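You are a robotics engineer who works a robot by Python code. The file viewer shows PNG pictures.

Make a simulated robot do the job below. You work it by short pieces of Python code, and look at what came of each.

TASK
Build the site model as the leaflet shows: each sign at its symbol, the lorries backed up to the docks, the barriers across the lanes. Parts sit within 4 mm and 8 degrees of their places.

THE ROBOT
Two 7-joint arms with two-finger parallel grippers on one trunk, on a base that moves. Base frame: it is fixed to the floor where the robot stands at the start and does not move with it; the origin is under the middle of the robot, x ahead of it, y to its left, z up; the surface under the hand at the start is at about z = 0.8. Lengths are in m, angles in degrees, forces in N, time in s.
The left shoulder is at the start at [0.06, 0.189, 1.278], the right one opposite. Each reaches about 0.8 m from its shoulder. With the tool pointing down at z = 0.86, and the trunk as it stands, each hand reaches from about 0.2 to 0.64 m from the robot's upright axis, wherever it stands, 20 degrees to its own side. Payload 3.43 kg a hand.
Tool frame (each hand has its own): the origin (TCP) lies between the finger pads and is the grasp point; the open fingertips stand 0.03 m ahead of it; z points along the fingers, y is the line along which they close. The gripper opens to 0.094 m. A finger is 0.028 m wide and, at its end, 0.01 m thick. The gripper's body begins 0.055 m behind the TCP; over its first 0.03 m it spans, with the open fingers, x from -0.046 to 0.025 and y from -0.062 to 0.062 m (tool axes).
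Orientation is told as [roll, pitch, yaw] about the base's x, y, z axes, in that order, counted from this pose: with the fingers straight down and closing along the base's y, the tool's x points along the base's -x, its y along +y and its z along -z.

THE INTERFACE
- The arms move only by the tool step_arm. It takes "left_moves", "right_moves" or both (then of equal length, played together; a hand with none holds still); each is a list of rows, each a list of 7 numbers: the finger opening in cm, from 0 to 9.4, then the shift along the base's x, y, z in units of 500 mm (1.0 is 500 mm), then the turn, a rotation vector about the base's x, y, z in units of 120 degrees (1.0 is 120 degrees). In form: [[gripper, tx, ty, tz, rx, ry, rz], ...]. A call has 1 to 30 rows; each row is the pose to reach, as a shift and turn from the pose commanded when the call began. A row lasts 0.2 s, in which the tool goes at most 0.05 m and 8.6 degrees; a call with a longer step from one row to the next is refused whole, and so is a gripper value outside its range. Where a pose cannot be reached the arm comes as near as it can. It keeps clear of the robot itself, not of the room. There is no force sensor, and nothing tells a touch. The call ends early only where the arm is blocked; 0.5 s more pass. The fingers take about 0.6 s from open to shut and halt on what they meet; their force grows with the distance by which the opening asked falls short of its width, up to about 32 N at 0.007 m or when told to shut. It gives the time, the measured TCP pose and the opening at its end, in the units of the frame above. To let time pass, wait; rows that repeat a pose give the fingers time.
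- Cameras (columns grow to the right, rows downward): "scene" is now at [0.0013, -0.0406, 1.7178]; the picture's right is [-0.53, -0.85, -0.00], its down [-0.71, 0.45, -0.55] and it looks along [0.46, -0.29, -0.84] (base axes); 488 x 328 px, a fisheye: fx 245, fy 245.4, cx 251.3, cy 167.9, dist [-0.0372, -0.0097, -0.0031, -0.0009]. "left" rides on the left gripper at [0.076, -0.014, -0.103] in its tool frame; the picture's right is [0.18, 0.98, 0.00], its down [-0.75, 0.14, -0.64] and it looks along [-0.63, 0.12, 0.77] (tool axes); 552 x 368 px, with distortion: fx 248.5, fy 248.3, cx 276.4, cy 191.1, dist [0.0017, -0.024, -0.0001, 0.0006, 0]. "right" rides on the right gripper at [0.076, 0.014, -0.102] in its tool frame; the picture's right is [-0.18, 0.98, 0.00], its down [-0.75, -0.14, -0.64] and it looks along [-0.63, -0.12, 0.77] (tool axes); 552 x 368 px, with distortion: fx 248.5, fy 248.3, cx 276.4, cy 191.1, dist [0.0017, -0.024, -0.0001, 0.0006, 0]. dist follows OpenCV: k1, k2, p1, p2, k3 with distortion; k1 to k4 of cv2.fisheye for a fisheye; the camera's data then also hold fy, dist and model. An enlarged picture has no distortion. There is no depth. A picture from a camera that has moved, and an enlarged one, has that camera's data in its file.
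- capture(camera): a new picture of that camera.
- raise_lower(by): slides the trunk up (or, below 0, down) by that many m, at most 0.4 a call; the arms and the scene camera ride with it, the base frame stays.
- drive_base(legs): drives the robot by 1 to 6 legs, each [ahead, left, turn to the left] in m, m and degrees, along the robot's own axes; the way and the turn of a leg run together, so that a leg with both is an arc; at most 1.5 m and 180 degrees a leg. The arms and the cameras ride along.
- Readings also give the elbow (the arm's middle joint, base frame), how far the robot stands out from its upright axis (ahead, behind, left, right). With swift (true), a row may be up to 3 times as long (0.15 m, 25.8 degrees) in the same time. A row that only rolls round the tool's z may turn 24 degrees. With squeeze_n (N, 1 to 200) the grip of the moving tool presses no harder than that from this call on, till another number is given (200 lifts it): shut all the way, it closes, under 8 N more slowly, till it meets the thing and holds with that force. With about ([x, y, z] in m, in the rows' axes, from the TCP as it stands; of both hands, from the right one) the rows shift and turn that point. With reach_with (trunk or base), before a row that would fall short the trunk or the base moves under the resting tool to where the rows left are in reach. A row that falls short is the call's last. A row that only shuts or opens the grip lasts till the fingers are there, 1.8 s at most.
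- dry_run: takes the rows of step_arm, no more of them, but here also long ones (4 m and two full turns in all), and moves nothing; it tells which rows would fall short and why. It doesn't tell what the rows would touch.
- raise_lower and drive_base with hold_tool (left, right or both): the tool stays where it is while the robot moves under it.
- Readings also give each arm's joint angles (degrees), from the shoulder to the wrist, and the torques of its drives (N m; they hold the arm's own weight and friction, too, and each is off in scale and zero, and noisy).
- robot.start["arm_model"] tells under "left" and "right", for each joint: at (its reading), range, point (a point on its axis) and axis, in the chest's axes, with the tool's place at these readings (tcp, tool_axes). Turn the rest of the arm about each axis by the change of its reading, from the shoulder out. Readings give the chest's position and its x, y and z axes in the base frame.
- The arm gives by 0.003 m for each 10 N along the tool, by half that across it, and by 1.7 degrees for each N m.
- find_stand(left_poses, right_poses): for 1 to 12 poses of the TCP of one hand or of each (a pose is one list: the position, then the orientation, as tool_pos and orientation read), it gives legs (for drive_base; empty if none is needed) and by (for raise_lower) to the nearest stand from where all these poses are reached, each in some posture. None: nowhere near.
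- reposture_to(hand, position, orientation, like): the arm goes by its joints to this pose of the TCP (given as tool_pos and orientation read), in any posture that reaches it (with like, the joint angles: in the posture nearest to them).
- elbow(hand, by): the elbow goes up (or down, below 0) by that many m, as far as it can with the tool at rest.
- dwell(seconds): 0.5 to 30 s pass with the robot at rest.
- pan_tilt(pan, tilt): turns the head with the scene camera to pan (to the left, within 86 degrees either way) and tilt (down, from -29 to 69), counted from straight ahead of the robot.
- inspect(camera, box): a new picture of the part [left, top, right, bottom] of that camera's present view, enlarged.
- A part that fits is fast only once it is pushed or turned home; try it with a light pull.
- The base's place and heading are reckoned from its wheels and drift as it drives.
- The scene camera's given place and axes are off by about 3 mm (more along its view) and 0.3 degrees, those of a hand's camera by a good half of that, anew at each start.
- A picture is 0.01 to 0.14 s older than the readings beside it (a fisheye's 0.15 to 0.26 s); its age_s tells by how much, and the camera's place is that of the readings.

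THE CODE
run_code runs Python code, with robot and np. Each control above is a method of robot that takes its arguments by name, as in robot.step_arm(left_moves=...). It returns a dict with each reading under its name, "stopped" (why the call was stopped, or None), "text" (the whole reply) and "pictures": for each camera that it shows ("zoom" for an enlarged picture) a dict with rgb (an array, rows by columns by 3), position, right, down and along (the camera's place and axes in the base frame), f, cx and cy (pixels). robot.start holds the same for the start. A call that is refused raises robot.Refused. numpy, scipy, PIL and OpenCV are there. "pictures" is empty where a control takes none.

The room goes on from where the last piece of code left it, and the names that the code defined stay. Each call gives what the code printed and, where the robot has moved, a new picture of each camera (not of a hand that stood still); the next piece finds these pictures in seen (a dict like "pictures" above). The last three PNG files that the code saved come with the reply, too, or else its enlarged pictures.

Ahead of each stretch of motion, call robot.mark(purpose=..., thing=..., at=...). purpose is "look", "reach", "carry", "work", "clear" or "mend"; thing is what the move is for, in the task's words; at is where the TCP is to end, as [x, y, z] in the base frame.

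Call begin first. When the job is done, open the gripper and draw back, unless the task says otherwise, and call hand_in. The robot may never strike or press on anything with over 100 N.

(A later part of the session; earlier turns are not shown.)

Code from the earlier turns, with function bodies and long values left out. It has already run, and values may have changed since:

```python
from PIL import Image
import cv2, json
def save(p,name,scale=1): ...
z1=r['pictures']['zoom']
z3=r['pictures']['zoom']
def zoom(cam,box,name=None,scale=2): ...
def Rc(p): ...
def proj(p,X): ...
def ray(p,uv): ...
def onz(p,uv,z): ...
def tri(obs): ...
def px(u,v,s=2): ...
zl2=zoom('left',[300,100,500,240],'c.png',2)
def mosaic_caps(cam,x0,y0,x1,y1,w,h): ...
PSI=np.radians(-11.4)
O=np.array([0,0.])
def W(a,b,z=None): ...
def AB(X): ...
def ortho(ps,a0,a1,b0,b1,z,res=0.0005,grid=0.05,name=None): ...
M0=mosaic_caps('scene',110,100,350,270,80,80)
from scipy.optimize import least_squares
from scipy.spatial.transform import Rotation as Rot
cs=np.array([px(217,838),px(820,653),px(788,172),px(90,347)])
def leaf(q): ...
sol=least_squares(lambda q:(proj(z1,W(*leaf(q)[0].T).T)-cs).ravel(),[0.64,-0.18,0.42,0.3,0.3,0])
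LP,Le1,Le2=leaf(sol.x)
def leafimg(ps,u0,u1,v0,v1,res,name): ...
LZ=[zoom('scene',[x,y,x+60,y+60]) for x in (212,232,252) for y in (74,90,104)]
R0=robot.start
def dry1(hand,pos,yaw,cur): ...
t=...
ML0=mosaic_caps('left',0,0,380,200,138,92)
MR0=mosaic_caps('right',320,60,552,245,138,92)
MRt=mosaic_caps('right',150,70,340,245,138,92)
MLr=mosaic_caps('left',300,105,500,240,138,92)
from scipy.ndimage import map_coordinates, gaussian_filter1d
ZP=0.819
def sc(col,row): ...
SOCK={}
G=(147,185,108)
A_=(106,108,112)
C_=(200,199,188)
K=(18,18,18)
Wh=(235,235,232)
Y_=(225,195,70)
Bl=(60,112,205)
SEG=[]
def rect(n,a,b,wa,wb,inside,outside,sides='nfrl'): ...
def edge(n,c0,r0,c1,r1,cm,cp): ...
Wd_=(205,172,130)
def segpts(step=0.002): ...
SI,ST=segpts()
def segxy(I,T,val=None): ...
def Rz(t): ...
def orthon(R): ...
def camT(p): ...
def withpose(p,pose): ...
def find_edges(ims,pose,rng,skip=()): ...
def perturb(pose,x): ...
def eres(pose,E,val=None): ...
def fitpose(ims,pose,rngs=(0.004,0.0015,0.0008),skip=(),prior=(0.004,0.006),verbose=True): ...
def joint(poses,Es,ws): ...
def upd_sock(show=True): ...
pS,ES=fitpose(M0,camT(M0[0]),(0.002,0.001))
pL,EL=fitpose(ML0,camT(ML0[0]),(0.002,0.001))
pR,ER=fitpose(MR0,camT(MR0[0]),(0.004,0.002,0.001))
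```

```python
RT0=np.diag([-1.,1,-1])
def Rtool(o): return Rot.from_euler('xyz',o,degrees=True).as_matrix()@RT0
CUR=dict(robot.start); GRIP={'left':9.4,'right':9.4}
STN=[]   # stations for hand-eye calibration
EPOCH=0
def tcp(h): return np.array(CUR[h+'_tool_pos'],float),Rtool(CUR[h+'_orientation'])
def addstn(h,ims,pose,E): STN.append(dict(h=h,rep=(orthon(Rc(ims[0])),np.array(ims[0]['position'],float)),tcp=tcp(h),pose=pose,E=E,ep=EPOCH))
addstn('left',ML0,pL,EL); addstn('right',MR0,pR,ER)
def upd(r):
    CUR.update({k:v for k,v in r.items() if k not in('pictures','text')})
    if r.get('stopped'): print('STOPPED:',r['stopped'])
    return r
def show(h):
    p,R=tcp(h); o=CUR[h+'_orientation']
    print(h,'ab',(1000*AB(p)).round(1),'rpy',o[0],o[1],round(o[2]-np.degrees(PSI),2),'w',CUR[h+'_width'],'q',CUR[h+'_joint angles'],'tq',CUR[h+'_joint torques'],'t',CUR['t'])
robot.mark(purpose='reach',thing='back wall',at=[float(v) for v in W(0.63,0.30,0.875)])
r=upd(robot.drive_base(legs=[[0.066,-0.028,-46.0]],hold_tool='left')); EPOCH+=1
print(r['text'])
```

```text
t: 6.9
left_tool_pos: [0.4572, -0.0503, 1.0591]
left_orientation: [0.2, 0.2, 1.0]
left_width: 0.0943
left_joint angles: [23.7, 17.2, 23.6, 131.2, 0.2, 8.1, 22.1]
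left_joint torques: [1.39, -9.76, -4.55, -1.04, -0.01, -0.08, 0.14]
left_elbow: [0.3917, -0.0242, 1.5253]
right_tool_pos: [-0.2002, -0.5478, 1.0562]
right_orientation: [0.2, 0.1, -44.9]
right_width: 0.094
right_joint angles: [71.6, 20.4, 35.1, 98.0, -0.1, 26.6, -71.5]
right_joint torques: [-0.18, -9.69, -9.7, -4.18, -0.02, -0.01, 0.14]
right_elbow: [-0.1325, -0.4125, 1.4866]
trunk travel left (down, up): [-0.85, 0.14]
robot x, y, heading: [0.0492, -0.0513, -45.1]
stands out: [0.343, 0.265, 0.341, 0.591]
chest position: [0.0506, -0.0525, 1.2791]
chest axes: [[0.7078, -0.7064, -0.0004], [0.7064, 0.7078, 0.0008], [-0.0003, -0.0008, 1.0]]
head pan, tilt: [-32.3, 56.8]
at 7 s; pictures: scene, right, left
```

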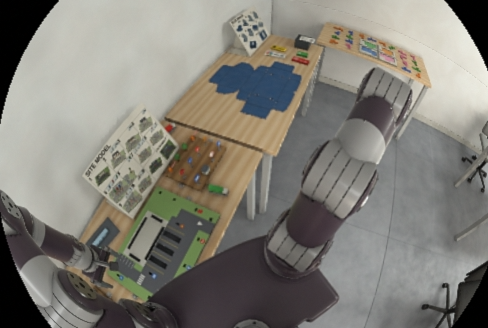

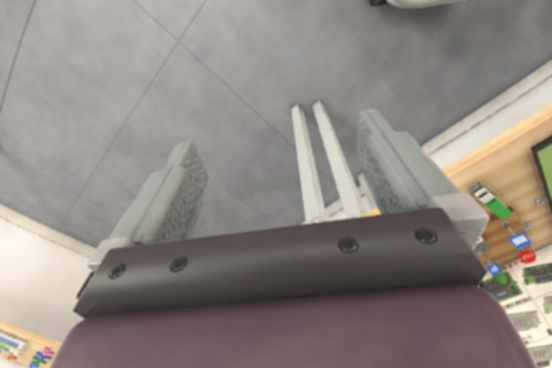

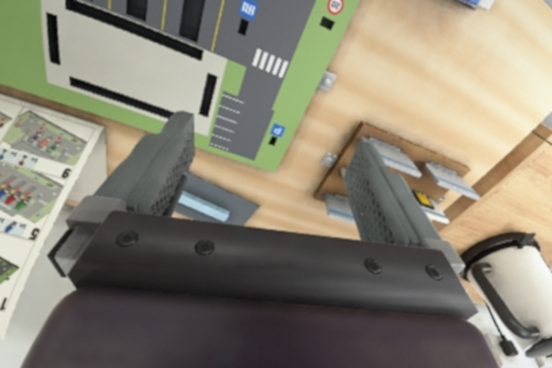

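```python
ML1=mosaic_caps('left',0,0,380,200,138,92)
pL1,EL1=fitpose(ML1,pL,(0.006,0.003,0.0015,0.0008),prior=(0.01,0.02))
addstn('left',ML1,pL1,EL1)
HE={'left':np.zeros(6),'right':np.zeros(6)}
def rep(p): return orthon(Rc(p)),np.array(p['position'],float)
def applyHE(rp,x):   # offset in camera axes
    R=Rot.from_rotvec(x[3:]).as_matrix().T@rp[0]; return R,rp[1]+rp[0].T@x[:3]
def setframe(cw,ct):
    global O,PSI
    M=cw[0].T@ct[0]; PSI=np.arctan2(M[1,0]-M[0,1],M[0,0]+M[1,1])
    O=(cw[1]-Rz(PSI)@ct[1])[:2]; print('frame O',(1000*O).round(2),'psi',np.degrees(PSI).round(3),'dz',round(1000*(cw[1][2]-ct[1][2]),2),'tilt',np.degrees(Rot.from_matrix(Rz(-PSI)@M).as_rotvec()).round(3))
setframe(rep(ML0[0]),pL); setframe(rep(ML1[0]),pL1)
MS1=mosaic_caps('scene',75,100,255,305,70,70)
pS1,ES1=fitpose(MS1,camT(MS1[0]),(0.006,0.003,0.0015,0.001),prior=(0.006,0.008))
def inT(ims,pose): return [withpose(p,pose) for p in ims]
def orthoT(ps,a0,a1,b0,b1,z,res=0.0005,grid=0.05,name=None):
    global O,PSI
    o,ps_=O,PSI; O=np.zeros(2); PSI=0.
    try: return ortho(ps,a0,a1,b0,b1,z,res,grid,name)
    finally: O,PSI=o,ps_
TS1=inT(MS1,pS1); TS0=inT(M0,pS)
orthoT(TS1,0.27,0.87,-0.78,-0.34,0.819,0.0005,name='a.png')
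orthoT(TS1,0.25,0.87,-0.40,0.2,0.819,0.0006,name='b.png');
```

```text
edges 764 med|r| 0.038 mm shift mm [-0.07  0.99  0.46] rot deg [0.006 0.127 0.1  ]
frame O [-0.32  0.79] psi -11.384 dz 0.28 tilt [-0.132 -0.076  0.   ]
frame O [ 1.26 -1.32] psi -10.551 dz -2.08 tilt [-0.104 -0.064 -0.   ]
edges 1259 med|r| 0.087 mm shift mm [ 1.64 -6.99  5.28] rot deg [ 0.422  0.105 -0.061]
at 7 s; pictures: a.png, b.png
```

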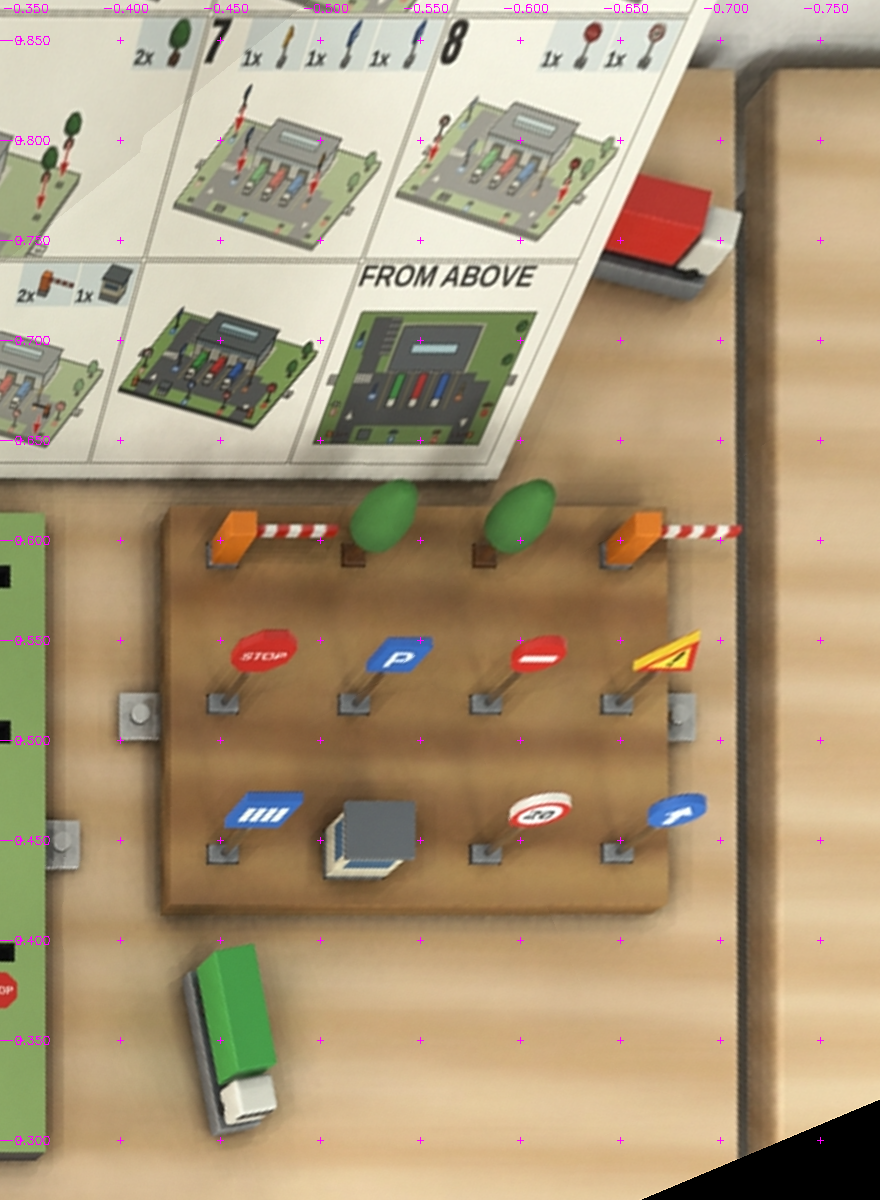

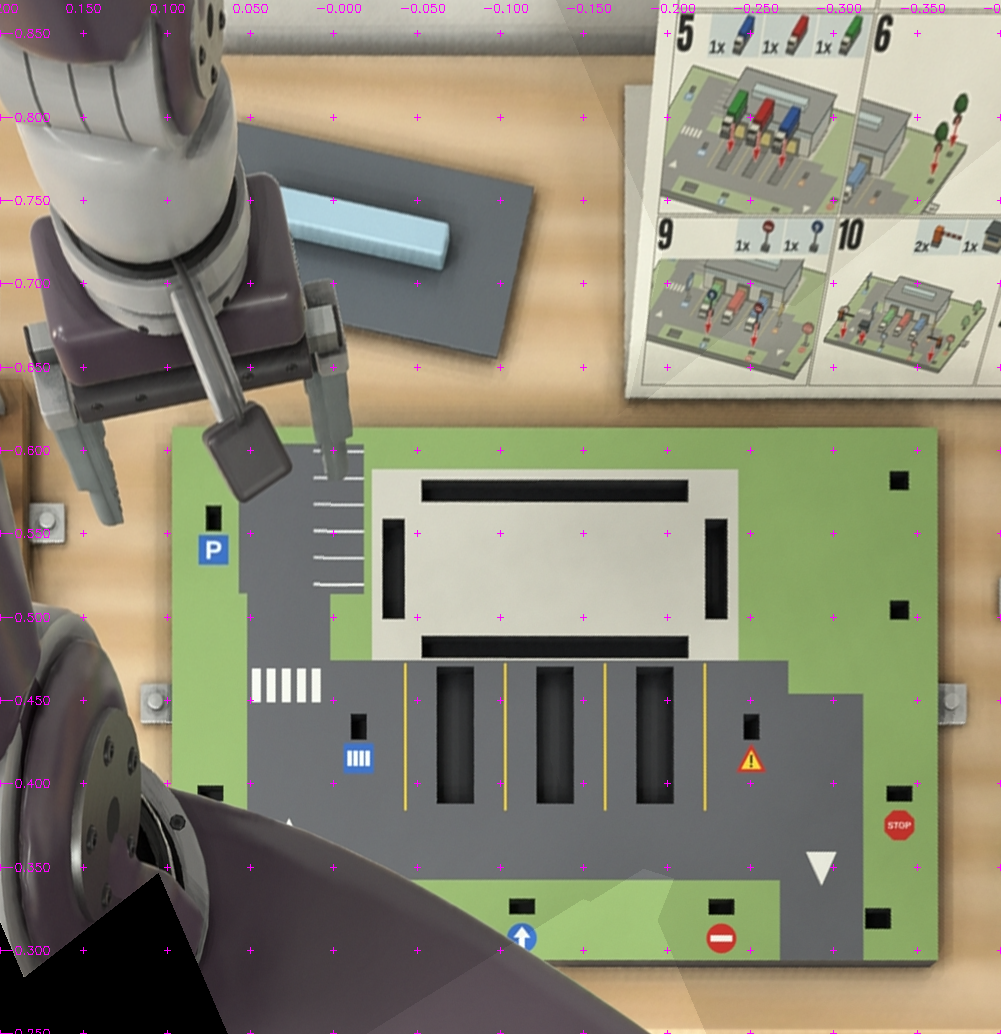

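```python
for s in STN:
    p,R=s['tcp']; print(s['h'],'cam in tool',(1000*R.T@(s['rep'][1]-p)).round(2),(s['rep'][0]@R).round(4).tolist(),'rep',s['rep'][1],'fit',s['pose'][1])
print([ (p['position'].tolist(),p['age_s']) for p in ML1[:4]],seen['left']['position'],r['pictures']['left']['position'])
rr=robot.capture(camera='left'); print(rr['text']); print(rr['pictures']['left']['position'])
```

```text
left cam in tool [  78.22  -13.3  -104.64] [[0.1847, 0.9828, -0.0006], [-0.7549, 0.1415, -0.6404], [-0.6293, 0.1188, 0.768]] rep [ 0.3782 -0.0708  1.1632] fit [0.3852 0.0045 1.1629]
right cam in tool [  77.08   15.38 -104.24] [[-0.181, 0.9835, 0.0013], [-0.7531, -0.1378, -0.6433], [-0.6325, -0.1174, 0.7656]] rep [ 0.0969 -0.5141  1.1599] fit [ 0.1984 -0.4866  1.1602]
left cam in tool [  76.93  -14.41 -101.98] [[0.1836, 0.983, 0.0023], [-0.7531, 0.1422, -0.6423], [-0.6317, 0.1162, 0.7664]] rep [ 0.3809 -0.0664  1.1613] fit [0.3851 0.0055 1.1634]
Traceback (most recent call last):
  File "code14", line 4, in <module>
    print([ (p['position'].tolist(),p['age_s']) for p in ML1[:4]],seen['left']['position'],r['pictures']['left']['position'])
                                                                                           ~~~~~~~~~~~~~^^^^^^^^
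KeyError: 'left'
at 7 s; pictures: none, as the robot has not moved
```

```python
TLr=inT(MLr,pL); TL0=inT(ML0,pL); TRt=inT(MRt,pR)
zl2T=withpose(zl2,pL); z3T=withpose(z3,pS)
for n,o in {'rack near right':[(zl2T,px(356,137)),(z3T,px(580,522))],'rack far right':[(zl2T,px(100,527)),(z3T,px(552,337))],
 'side1 top left near':[(zl2T,px(664,398)),(z3T,px(403,510))],'side1 top left far':[(zl2T,px(650,414)),(z3T,px(400,503))],
 'side1 bottom right':[(zl2T,px(346,199)),(z3T,px(562,503))],'back top right far':[(zl2T,px(172,617)),(z3T,px(506,320))],'back bottom right':[(zl2T,px(155,494)),(z3T,px(535,362))]}.items():
    X,e=tri(o); print(n,(1000*X).round(1),e)
orthoT(TLr,0.42,0.72,0.13,0.50,0.819,0.0004,0.02,name='a.png')
orthoT(TLr,0.42,0.72,0.13,0.50,0.868,0.0004,0.02,name='b.png')
orthoT(TS0,0.42,0.72,0.13,0.50,0.868,0.0004,0.02,name='c.png');
```

```text
rack near right [483.9 187.2 813.3] [np.float64(1.9), np.float64(1.9)]
rack far right [622.8 175.2 842.2] [np.float64(1.6), np.float64(1.6)]
side1 top left near [499.8 278.  876.7] [np.float64(0.1), np.float64(0.1)]
side1 top left far [506.3 280.  875.2] [np.float64(0.3), np.float64(0.3)]
side1 bottom right [501.8 196.1 814.3] [np.float64(1.1), np.float64(1.1)]
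back top right far [623.1 195.4 877.3] [np.float64(0.5), np.float64(0.5)]
back bottom right [616.  194.5 825.5] [np.float64(0.7), np.float64(0.7)]
at 7 s; pictures: a.png, b.png, c.png
```

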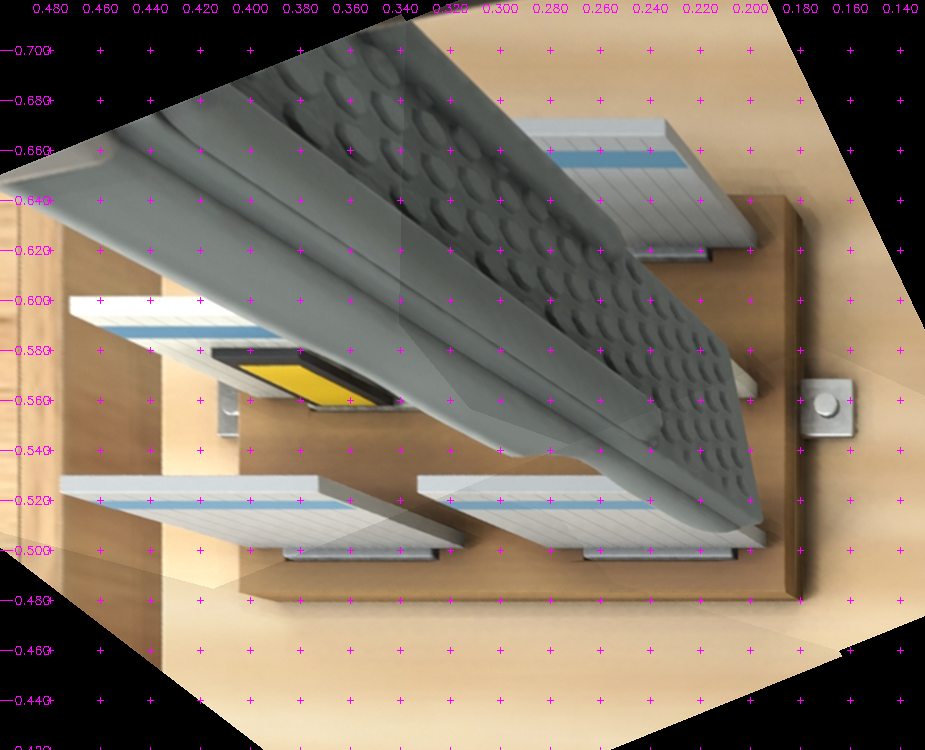

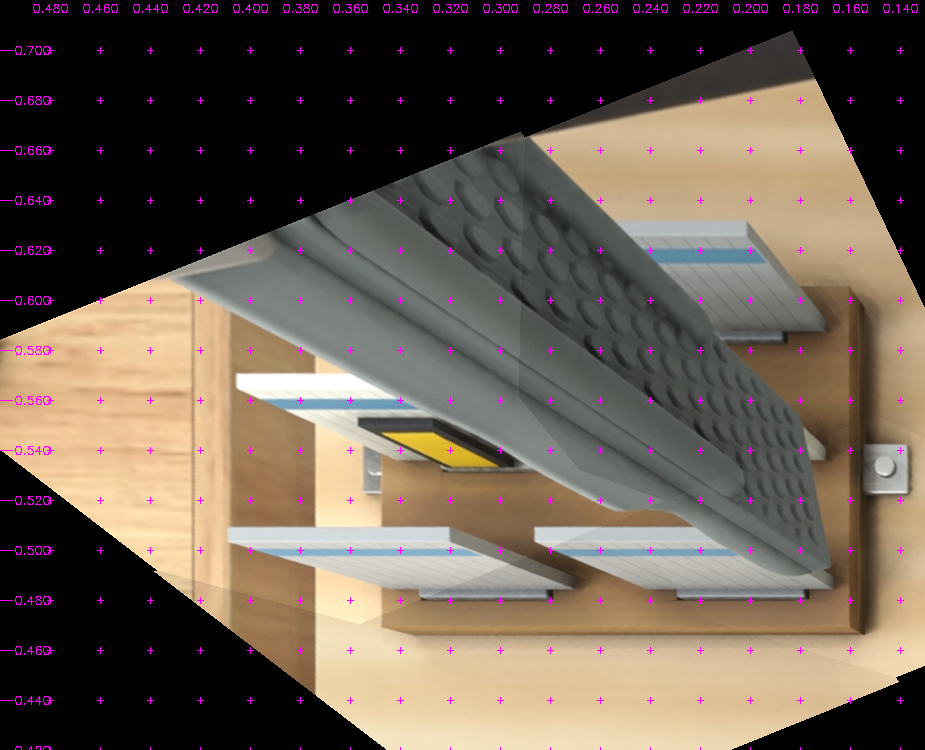

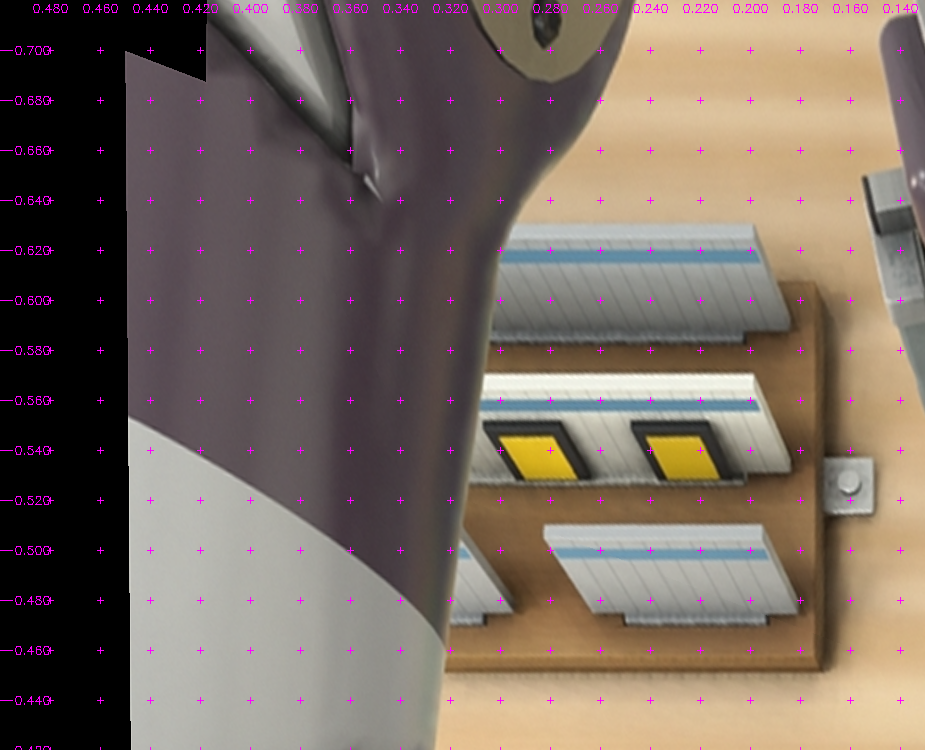

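```python
def plan(h,wps,win=0.4,wmax=38.,p0=None,R0_=None):
    """wps: list of (pos in table frame, yaw in table frame or 3x3 tool rotation in table frame, grip cm, speed m/s)"""
    p,R=tcp(h)
    if p0 is not None: p=W(*p0)
    if R0_ is not None: R=Rz(PSI)@R0_
    yaw0=np.degrees(np.arctan2((R@RT0)[1,0],(R@RT0)[0,0]))
    def split(Rw,ref):
        y=np.degrees(np.arctan2((Rw@RT0)[1,0],(Rw@RT0)[0,0])); y=ref+(y-ref+180)%360-180
        return y,Rot.from_matrix(Rw@RT0@Rz(-np.radians(y))).as_rotvec()
    # keep the yaw continuous with the wrist roll
    ref=YAW[h]+np.degrees(PSI); y0,t0=split(R,ref)
    K=[np.r_[p,y0,t0,GRIP[h]]]; T=[0.]
    for pos,yw,g,v in wps:
        if np.ndim(yw)==0: y,t=yw+np.degrees(PSI),np.zeros(3)
        else: y,t=split(Rz(PSI)@yw,K[-1][3])
        k=np.r_[W(*pos),y,t,g]; d=k-K[-1]
        T.append(T[-1]+max(np.linalg.norm(d[:3])/v,(abs(d[3])+np.degrees(np.linalg.norm(d[4:7])))/wmax,0.02)); K.append(k)
    K=np.array(K); n=int(np.ceil((T[-1]+win)/0.2-1e-6)); T=np.array(T)*(n*0.2-win)/T[-1]
    rows=[]
    for i in range(1,n+1):
        tt=np.linspace(i*0.2-win,i*0.2,21); k=np.array([np.interp(tt,T,K[:,j]).mean() for j in range(8)])
        if i==n: k=K[-1]
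        Rk=Rot.from_rotvec(k[4:7]).as_matrix()@Rz(np.radians(k[3]))@RT0
        rv=Rot.from_matrix(Rk@R.T).as_rotvec()
        rows.append([float(np.clip(round(k[7],2),0,9.4)),*map(float,(k[:3]-p)*2),*map(float,np.degrees(rv)/120)])
    return rows,K[-1][3]-np.degrees(PSI)
YAW={'left':11.,'right':-35.}
def go(h,wps,mark=None,thing=None,dry=True,kw={},**k):
    rows,yend=plan(h,wps,**k)
    assert len(rows)<=30,len(rows)
    if dry:
        t=robot.dry_run(**{h+'_moves':rows})['text']
        if 'would fall short' in t: print('DRY:',t); raise RuntimeError('dry run fails')
    if mark: robot.mark(purpose=mark,thing=thing,at=[round(float(v),4) for v in W(*wps[-1][0])])
    r=upd(robot.step_arm(**{h+'_moves':rows},**kw)); GRIP[h]=rows[-1][0]; YAW[h]=yend
    if 'short' in r['text']: print(r['text'])
    show(h); return r
setframe(rep(ML1[0]),pL1); show('left')
r=go('left',[((0.595,0.295,0.985),-90,7.0,0.2)],'reach','back wall')
```

```text
frame O [ 1.26 -1.32] psi -10.551 dz -2.08 tilt [-0.104 -0.064 -0.   ]
left ab [ 457.2   35.3 1059.1] rpy 0.2 0.2 11.55 w 0.0943 q [23.7, 17.2, 23.6, 131.2, 0.2, 8.1, 22.1] tq [1.39, -9.76, -4.55, -1.04, -0.01, -0.08, 0.14] t 6.9
left ab [595.6 295.8 984.2] rpy -0.4 -0.2 -89.85 w 0.0708 q [63.7, 51.1, 13.9, 87.2, 0.0, 28.2, -119.1] tq [1.57, -18.61, -6.35, -2.39, 0.01, -0.22, 0.14] t 10.7
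at 11 s; pictures: scene, left
```

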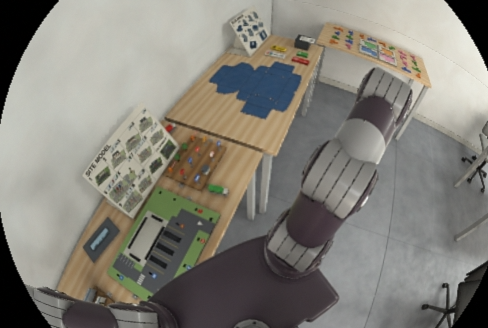

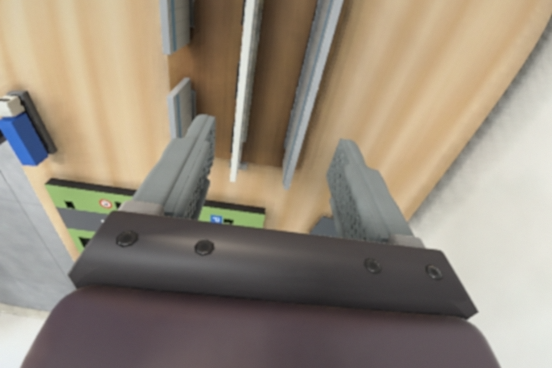

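```python
def snap(h,x0=0,y0=0,x1=552,y1=260,w=138,hh=92): return mosaic_caps(h,x0,y0,x1,y1,w,hh)
def predT(h,p):
    R,c=applyHE(rep(p),HE[h]); return R@Rz(PSI),AB(c)
ML2=snap('left'); print(len(ML2))
pp=predT('left',ML2[0]); print(pp[1])
pL2,EL2=fitpose(ML2,pp,(0.004,0.002,0.001),prior=(0.0015,0.003))
TL2=inT(ML2,pL2); TL1=inT(ML1,pL1)
orthoT(TL2,0.25,0.70,-0.05,0.40,0.819,0.0004,0.02,name='a.png')
orthoT(TL2,0.48,0.66,0.18,0.38,0.876,0.0002,0.01,name='b.png');
MS2=mosaic_caps('scene',70,200,140,305,70,70)
orthoT(inT(MS2,pS1),0.62,0.85,-0.15,0.15,0.819,0.0003,0.02,name='c.png');
```

```text
20
[0.5813 0.3734 1.0876]
edges 121 med|r| 0.052 mm shift mm [-1.3  -1.98  1.22] rot deg [-0.034 -0.263  0.005]
at 11 s; pictures: a.png, b.png, c.png
```

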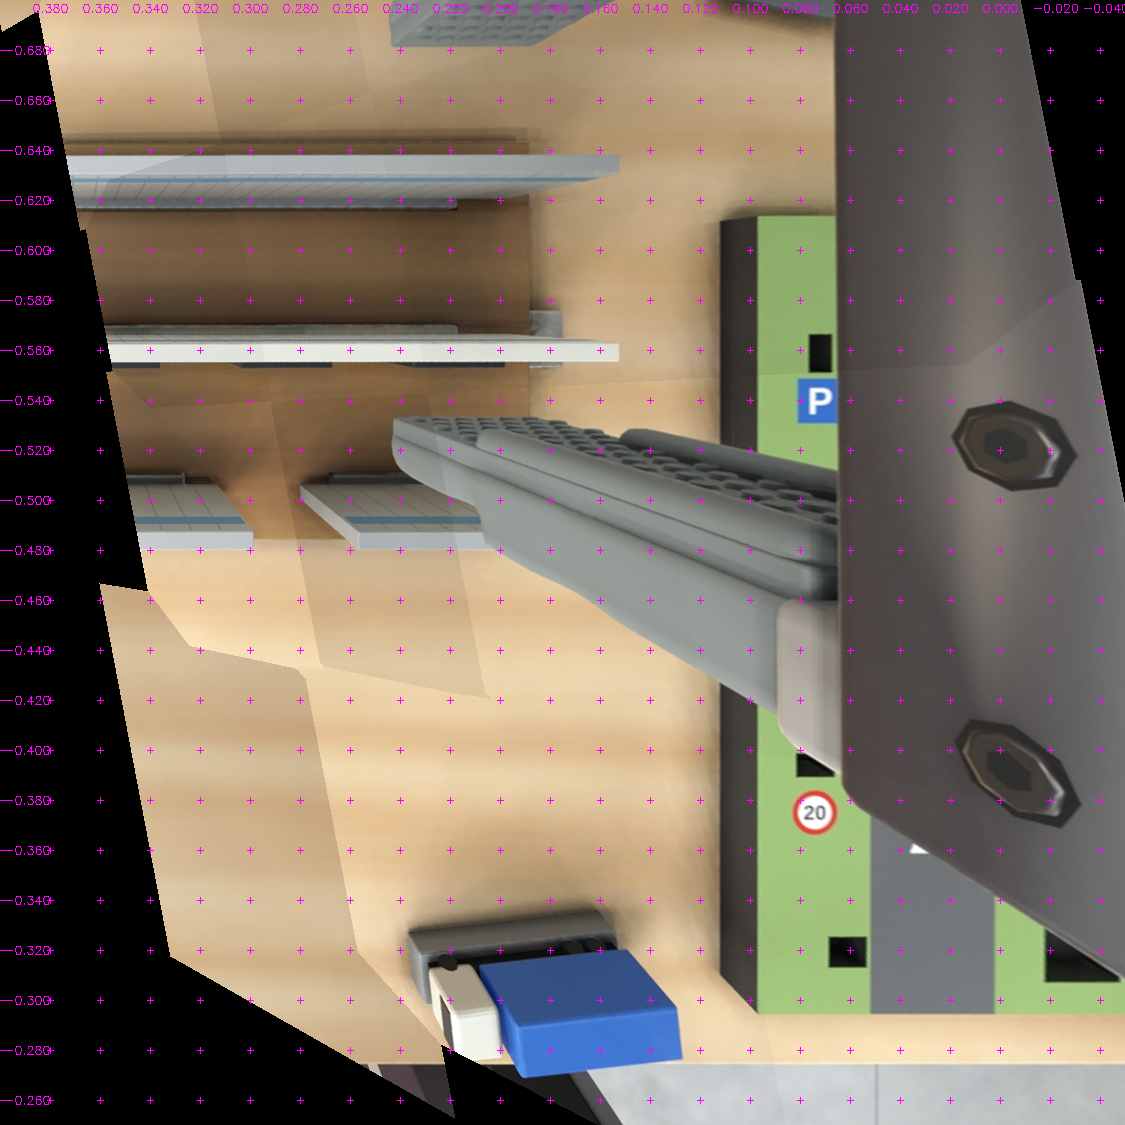

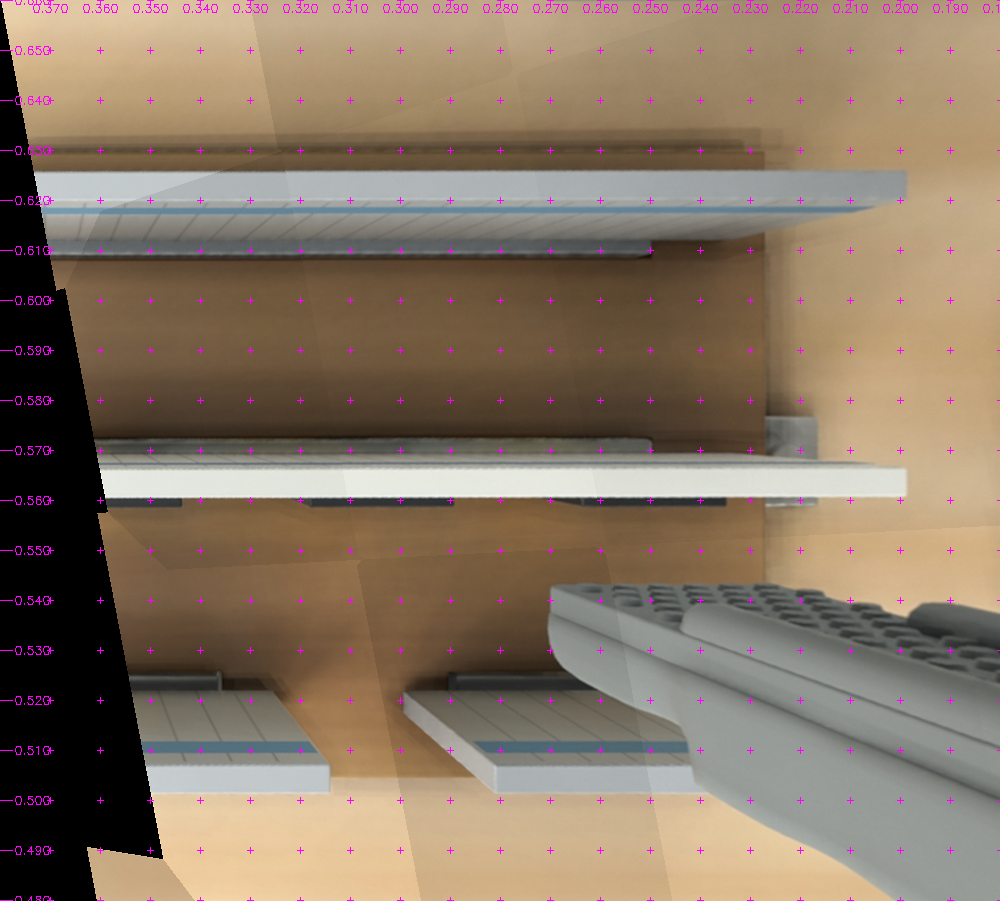

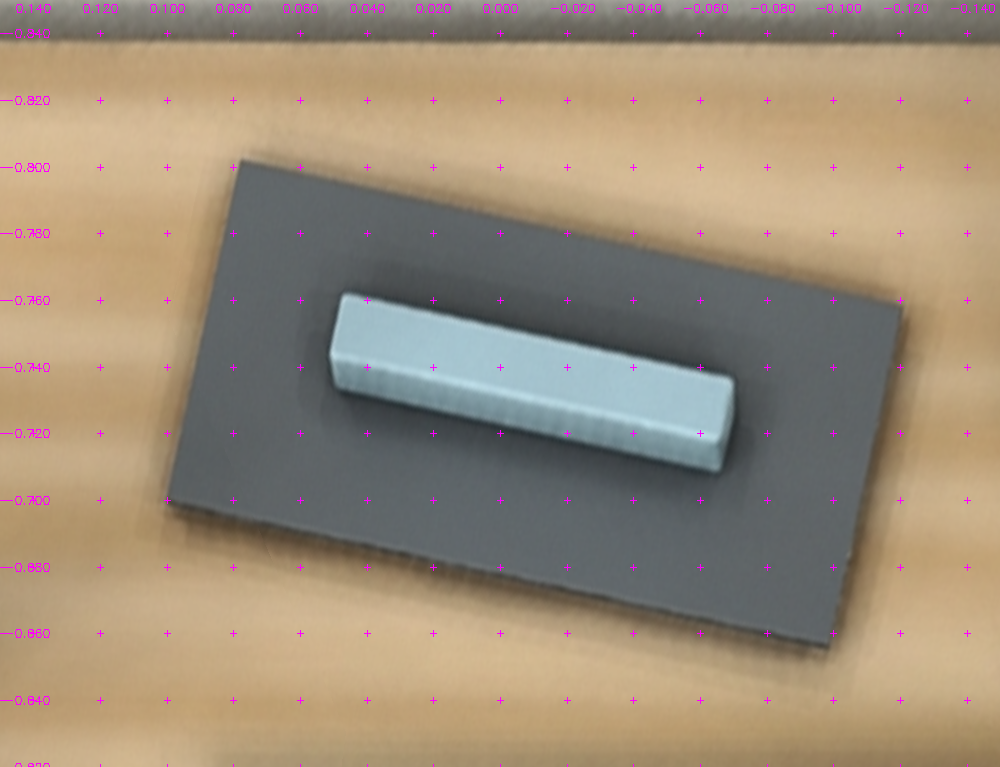

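```python
def nomcam(h):
    s=-1 if h=='left' else 1
    c=np.array([0.0763,s*0.0143,-0.1027]); al=np.array([-0.6305,-s*0.1178,0.7672]); al/=np.linalg.norm(al)
    rt=np.cross([0,0,1.],al); rt/=np.linalg.norm(rt); rt*=np.sign(rt[1]); return np.array([rt,np.cross(al,rt),al]),c
def posediff(p,p0): # x with perturb(p0,x)=p
    return np.r_[p[1]-p0[1],Rot.from_matrix(p[0].T@p0[0]).as_rotvec()]
def lin(s):
    if len(s['E'][0])<6: s['A']=np.zeros((6,6)); s['b']=np.zeros(6); return
    r0=eres(s['pose'],s['E']); J=np.stack([(eres(perturb(s['pose'],1e-5*e),s['E'])-r0)/1e-5 for e in np.eye(6)],1)
    w=1/np.sqrt(1+(r0/0.0002)**2)/(0.0001*max(1,np.sqrt(len(r0)/25)))
    Q,Rr=np.linalg.qr(J*w[:,None]); s['A']=Rr; s['b']=Q.T@(r0*w)
def readcam(s):
    C,c=nomcam(s['h']); p,R=s['tcp']; t=(C@R.T,p+R@c)
    return perturb(t,0.5*posediff(s['rep'],t))
SR=np.diag(np.r_[[0.0007]*3,[np.radians(0.1)]*3]**2)
FR={0:np.array([0,0,np.radians(-11.4)]),1:np.array([0.001,-0.001,np.radians(-10.55)])}; DZ=0.
def predst(s,he,fr,dz):
    R,c=applyHE(readcam(s),he); Z=Rz(fr[2]); return R@Z,Z.T@(c-[fr[0],fr[1],dz])
def calib(verbose=True):
    global DZ,O,PSI
    eps=sorted({s['ep'] for s in STN})
    for s in STN:
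        if 'A' not in s: lin(s)
        if 'Wh' not in s: s['Wh']=np.linalg.inv(np.linalg.cholesky(np.eye(6)+s['A']@SR@s['A'].T))
    x0=np.r_[HE['left'],HE['right'],DZ,np.concatenate([FR[e] for e in eps])]
    def f(x):
        he={'left':x[:6],'right':x[6:12]}; r=[x[:3]/0.0016,x[3:6]/0.003,x[6:9]/0.0016,x[9:12]/0.003,(x[13:]-x0[13:])/0.05]
        for s in STN:
            i=13+3*eps.index(s['ep']); d=posediff(predst(s,he[s['h']],x[i:i+3],x[12]),s['pose'])
            r.append(s['Wh']@(s['A']@d+s['b']))
        return np.concatenate(r)
    x=least_squares(f,x0,x_scale=0.001,loss='soft_l1',f_scale=2,max_nfev=6).x
    HE['left'],HE['right'],DZ=x[:6],x[6:12],x[12]
    for i,e in enumerate(eps): FR[e]=x[13+3*i:16+3*i]
    O=FR[EPOCH][:2].copy(); PSI=FR[EPOCH][2]
    if verbose: print('HE',{h:(1000*v[:3]).round(2).tolist()+np.degrees(v[3:]).round(3).tolist() for h,v in HE.items()},'dz %.2f'%(1000*DZ),'O',(1000*O).round(2),'psi %.3f'%np.degrees(PSI))
def best(s):
    if 'A' not in s: lin(s)
    pr=predst(s,HE[s['h']],FR[s['ep']],DZ); d=posediff(pr,s['pose']); A=s['A']; Si=np.linalg.inv(SR)
    Cv=np.linalg.inv(A.T@A+Si); x=Cv@(Si@d-A.T@s['b']); s['dev']=x-d; s['sig']=np.sqrt(np.diag(Cv))
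    return perturb(s['pose'],x)
def cam_in_tool(h):
    C,c=nomcam(h); return applyHE((C,c),HE[h])
def toolT(h,pose):
    C,c=cam_in_tool(h); R=pose[0].T@C; return pose[1]-R@c,R
def rpy(R): return Rot.from_matrix(R@RT0).as_euler('xyz',degrees=True)
addstn('left',ML2,pL2,EL2); calib()
for s in STN:
    b=best(s); p,R=toolT(s['h'],b); print(s['h'],(1000*p).round(2),rpy(R).round(2),'dev',(1000*s['dev'][:3]).round(2),np.degrees(s['dev'][3:]).round(2),'sig',(1000*s['sig'][:3]).round(2))
# fingertips, drawn in the tool frame at the tip plane
def toolview(h,ims,z,name,x0=-0.03,x1=0.03,y0=-0.06,y1=0.06,res=0.0001):
    C,c=cam_in_tool(h); F=np.diag([-1.,1,-1])   # a=-x, b=y, z=-z
    return orthoT(inT(ims,(C@F,F@c)),-x1,-x0,y0,y1,-z,res,0.01,name)
toolview('left',ML2,0.03,'a.png');
```

```text
HE {'left': [0.25, 0.72, 0.45, -0.017, 0.058, 0.139], 'right': [0.07, 0.82, 0.84, 0.002, 0.036, 0.104]} dz -1.23 O [ 2.64 -0.1 ] psi -10.626
left [ 456.36   33.27 1060.1 ] [ 0.04  0.02 11.52] dev [-0.26 -0.03 -0.65] [ 0.01  0.08 -0.02] sig [0.29 0.22 0.18]
right [ 274.73 -485.23 1057.58] [ 0.08  0.03 11.57] dev [ 0.22  0.02 -0.02] [ 0.03  0.   -0.02] sig [0.19 0.15 0.29]
left [ 456.01   34.36 1060.42] [ 0.07  0.14 11.62] dev [0.12 0.21 0.39] [-0.06 -0.03 -0.  ] sig [0.29 0.23 0.18]
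left [593.84 295.26 986.24] [ -0.32  -0.27 -89.75] dev [-0.14 -0.2   0.27] [-0.05 -0.09  0.  ] sig [0.3  0.29 0.27]
at 11 s; pictures: a.png
```

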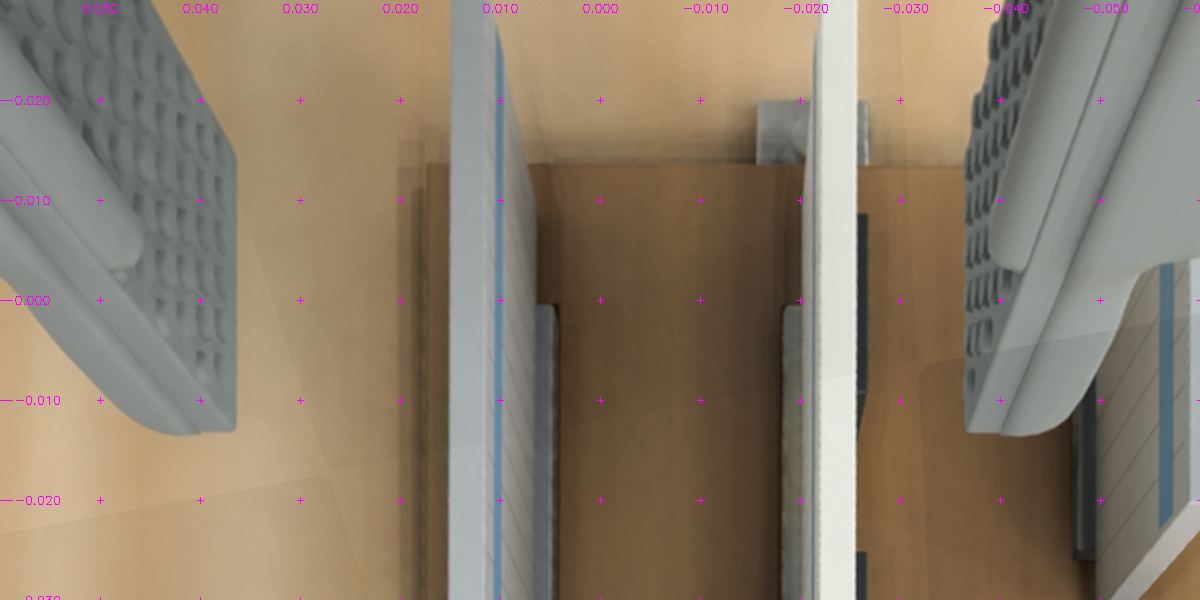

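```python
VP={}; IM={}; CP={}; SKIP=set()
def station(h,rngs=(0.003,0.0015,0.0008),cal=True,box=(0,0,552,250),prior=(0.0015,0.003)):
    ims=snap(h,*box)
    s=dict(h=h,rep=rep(ims[0]),tcp=tcp(h),ep=EPOCH)
    pr=predst(s,HE[h],FR[EPOCH],DZ)
    try: s['pose'],s['E']=fitpose(ims,pr,rngs,SKIP,prior=prior,verbose=False)
    except Exception as e: print('fit failed',e); s['pose'],s['E']=pr,(np.zeros(0,int),np.zeros((0,3)))
    STN.append(s)
    if cal: calib(False)
    b=best(s); VP[h]=toolT(h,b); CP[h]=b; IM[h]=inT(ims,b)
    n=len(s['E'][0]); print('VIS',h,(1000*VP[h][0]).round(2),rpy(VP[h][1]).round(2),'n',n,'med %.2f'%(1000*np.median(abs(eres(b,s['E']))) if n else 0),'dev',(1000*s['dev'][:3]).round(1),np.degrees(s['dev'][3:]).round(2),'sig',(1000*s['sig'][:3]).round(2))
    return IM[h]
def gov(h,wps,mark=None,thing=None,**k):
    r=go(h,wps,mark,thing,p0=VP[h][0],R0_=VP[h][1],**k)
    y=wps[-1][1]; VP[h]=(np.array(wps[-1][0],float),Rz(np.radians(y))@RT0 if np.ndim(y)==0 else y); return r
def grip(h,g,n=1,**kw):
    r=upd(robot.step_arm(**{h+'_moves':[[g,0,0,0,0,0,0]]*n},**kw)); GRIP[h]=g; show(h); return r
VP['left']=toolT('left',best(STN[-1]))
gov('left',[((0.6234,0.2973,0.935),-90,3.0,0.12),((0.6234,0.2973,0.877),-90,3.0,0.08)],'reach','back wall')
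T=station('left')
orthoT(T,0.54,0.70,0.18,0.38,0.8742,0.0002,0.01,name='a.png');
```

```text
left ab [624.2 297.  875.5] rpy 0.3 0.1 -89.97 w 0.0297 q [62.1, 71.9, 12.7, 69.0, 0.0, 26.2, -117.9] tq [1.54, -19.6, -6.47, -2.43, 0.06, -0.07, 0.12] t 13.5
VIS left [624.19 297.17 877.08] [  0.24   0.07 -89.98] n 0 med 0.00 dev [ 0.  0. -0.] [ 0.  0. -0.] sig [0.7 0.7 0.7]
at 14 s; pictures: scene, left, a.png
```

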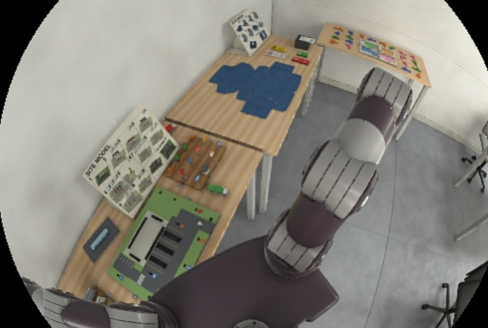

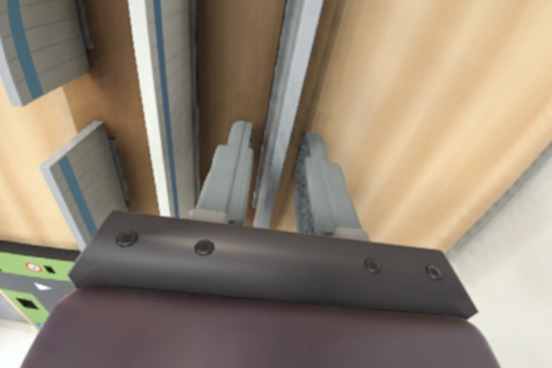

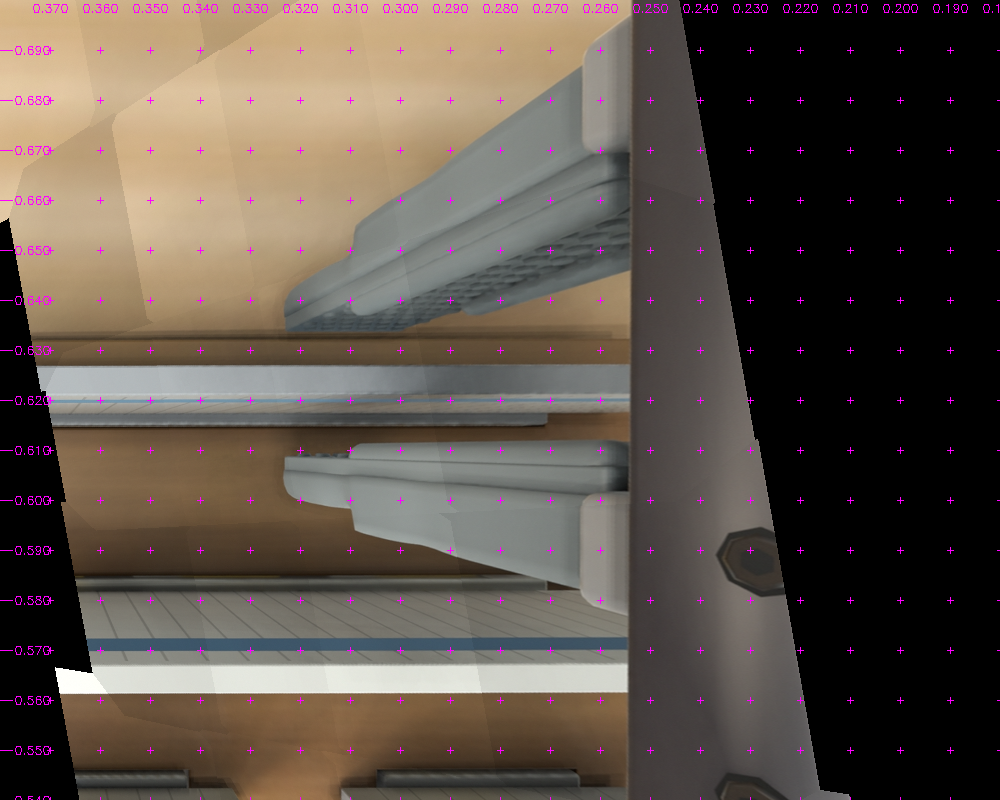

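```python
grip('left',0)
T=station('left',box=(0,0,552,330))
orthoT(T,0.48,0.65,0.25,0.38,0.8742,0.00016,0.01,name='a.png');
```

```text
left ab [623.8 296.6 877.2] rpy 0.2 0.1 -89.97 w 0.005 q [62.0, 71.7, 12.8, 69.2, 0.0, 26.2, -117.8] tq [1.68, -19.68, -6.17, -2.17, -0.05, -0.12, 0.15] t 14.1
VIS left [622.56 296.93 877.75] [  0.15  -0.03 -89.94] n 123 med 0.10 dev [-0.2  0.  -0.2] [-0.09 -0.02  0.03] sig [0.35 0.37 0.35]
at 14 s; pictures: scene, left, a.png
```

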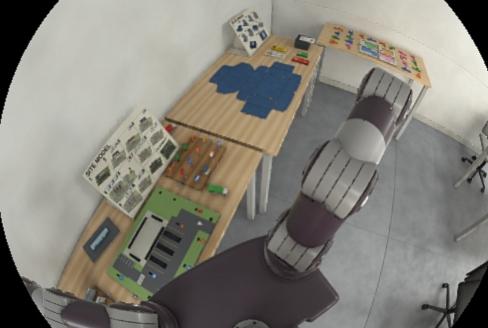

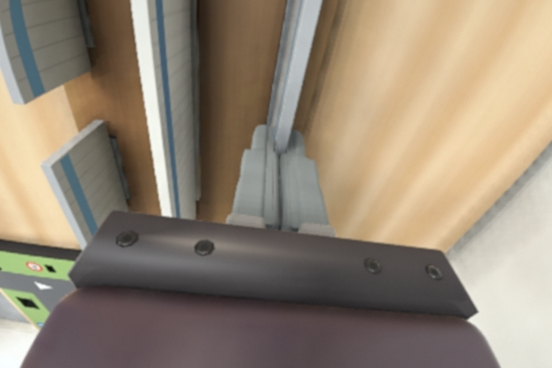

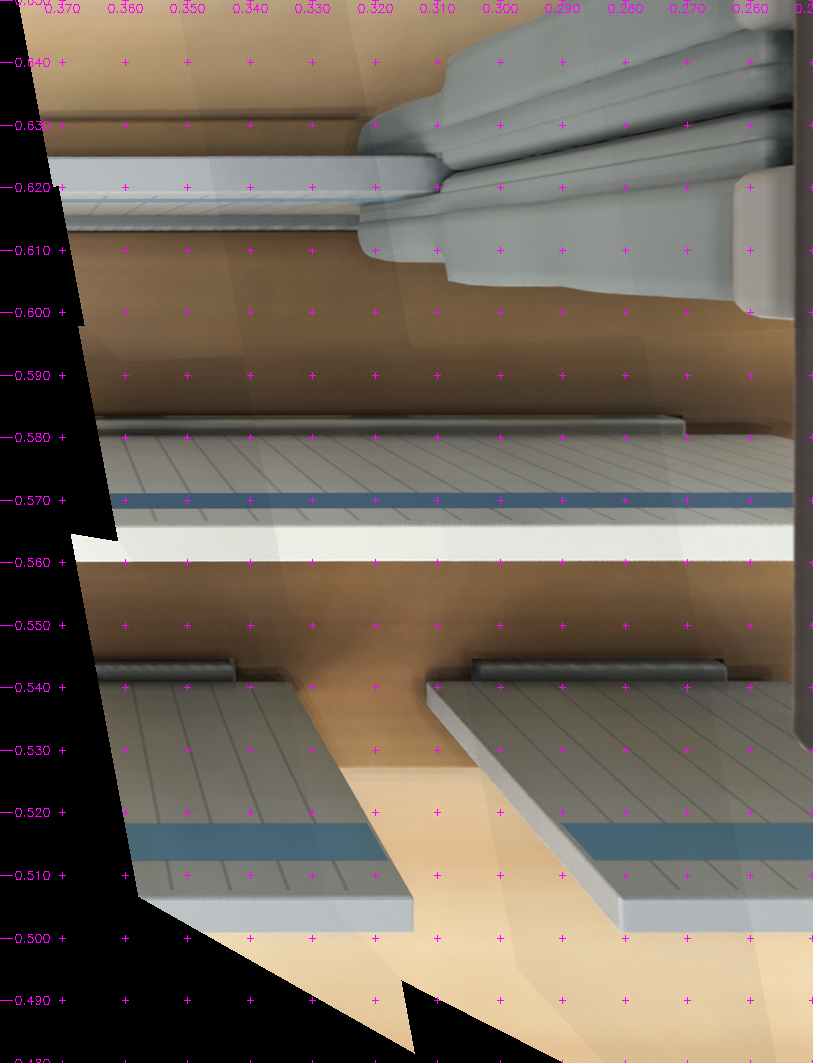

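```python
s=SOCK['wb']
gov('left',[((0.6228,0.2969,0.900),-90,0,0.05),((0.6228,0.2969,0.935),-90,0,0.10),((0.615,0.07,0.94),-90,0,0.18),((s[0],s[1]+0.03,0.925),-90,0,0.16),((s[0]+0.0003,s[1]-0.0002,0.897),-90,0,0.08)],'carry','back wall')
T=station('left',box=(0,0,552,330))
orthoT(T,0.535,0.615,-0.16,-0.04,0.819,0.00012,0.01,name='a.png');
toolview('left',T,0.0044,'b.png',0.0,0.08,-0.03,0.03,0.0001);
zs=zoom('scene',[110,205,180,275],'c.png',2)
```

```text
left ab [ 577.2 -132.9  896.7] rpy 0.2 0.1 -89.95 w 0.005 q [4.0, 60.8, 20.1, 80.2, -0.4, 18.8, -59.4] tq [1.78, -18.83, -6.19, -1.91, -0.02, -0.08, 0.17] t 19.4
VIS left [ 576.74 -132.68  897.53] [  0.1    0.13 -89.99] n 510 med 0.08 dev [ 0.4  0.5 -0.1] [-0.    0.09 -0.06] sig [0.14 0.13 0.16]
at 19 s; pictures: scene, left, a.png, b.png, c.png
```

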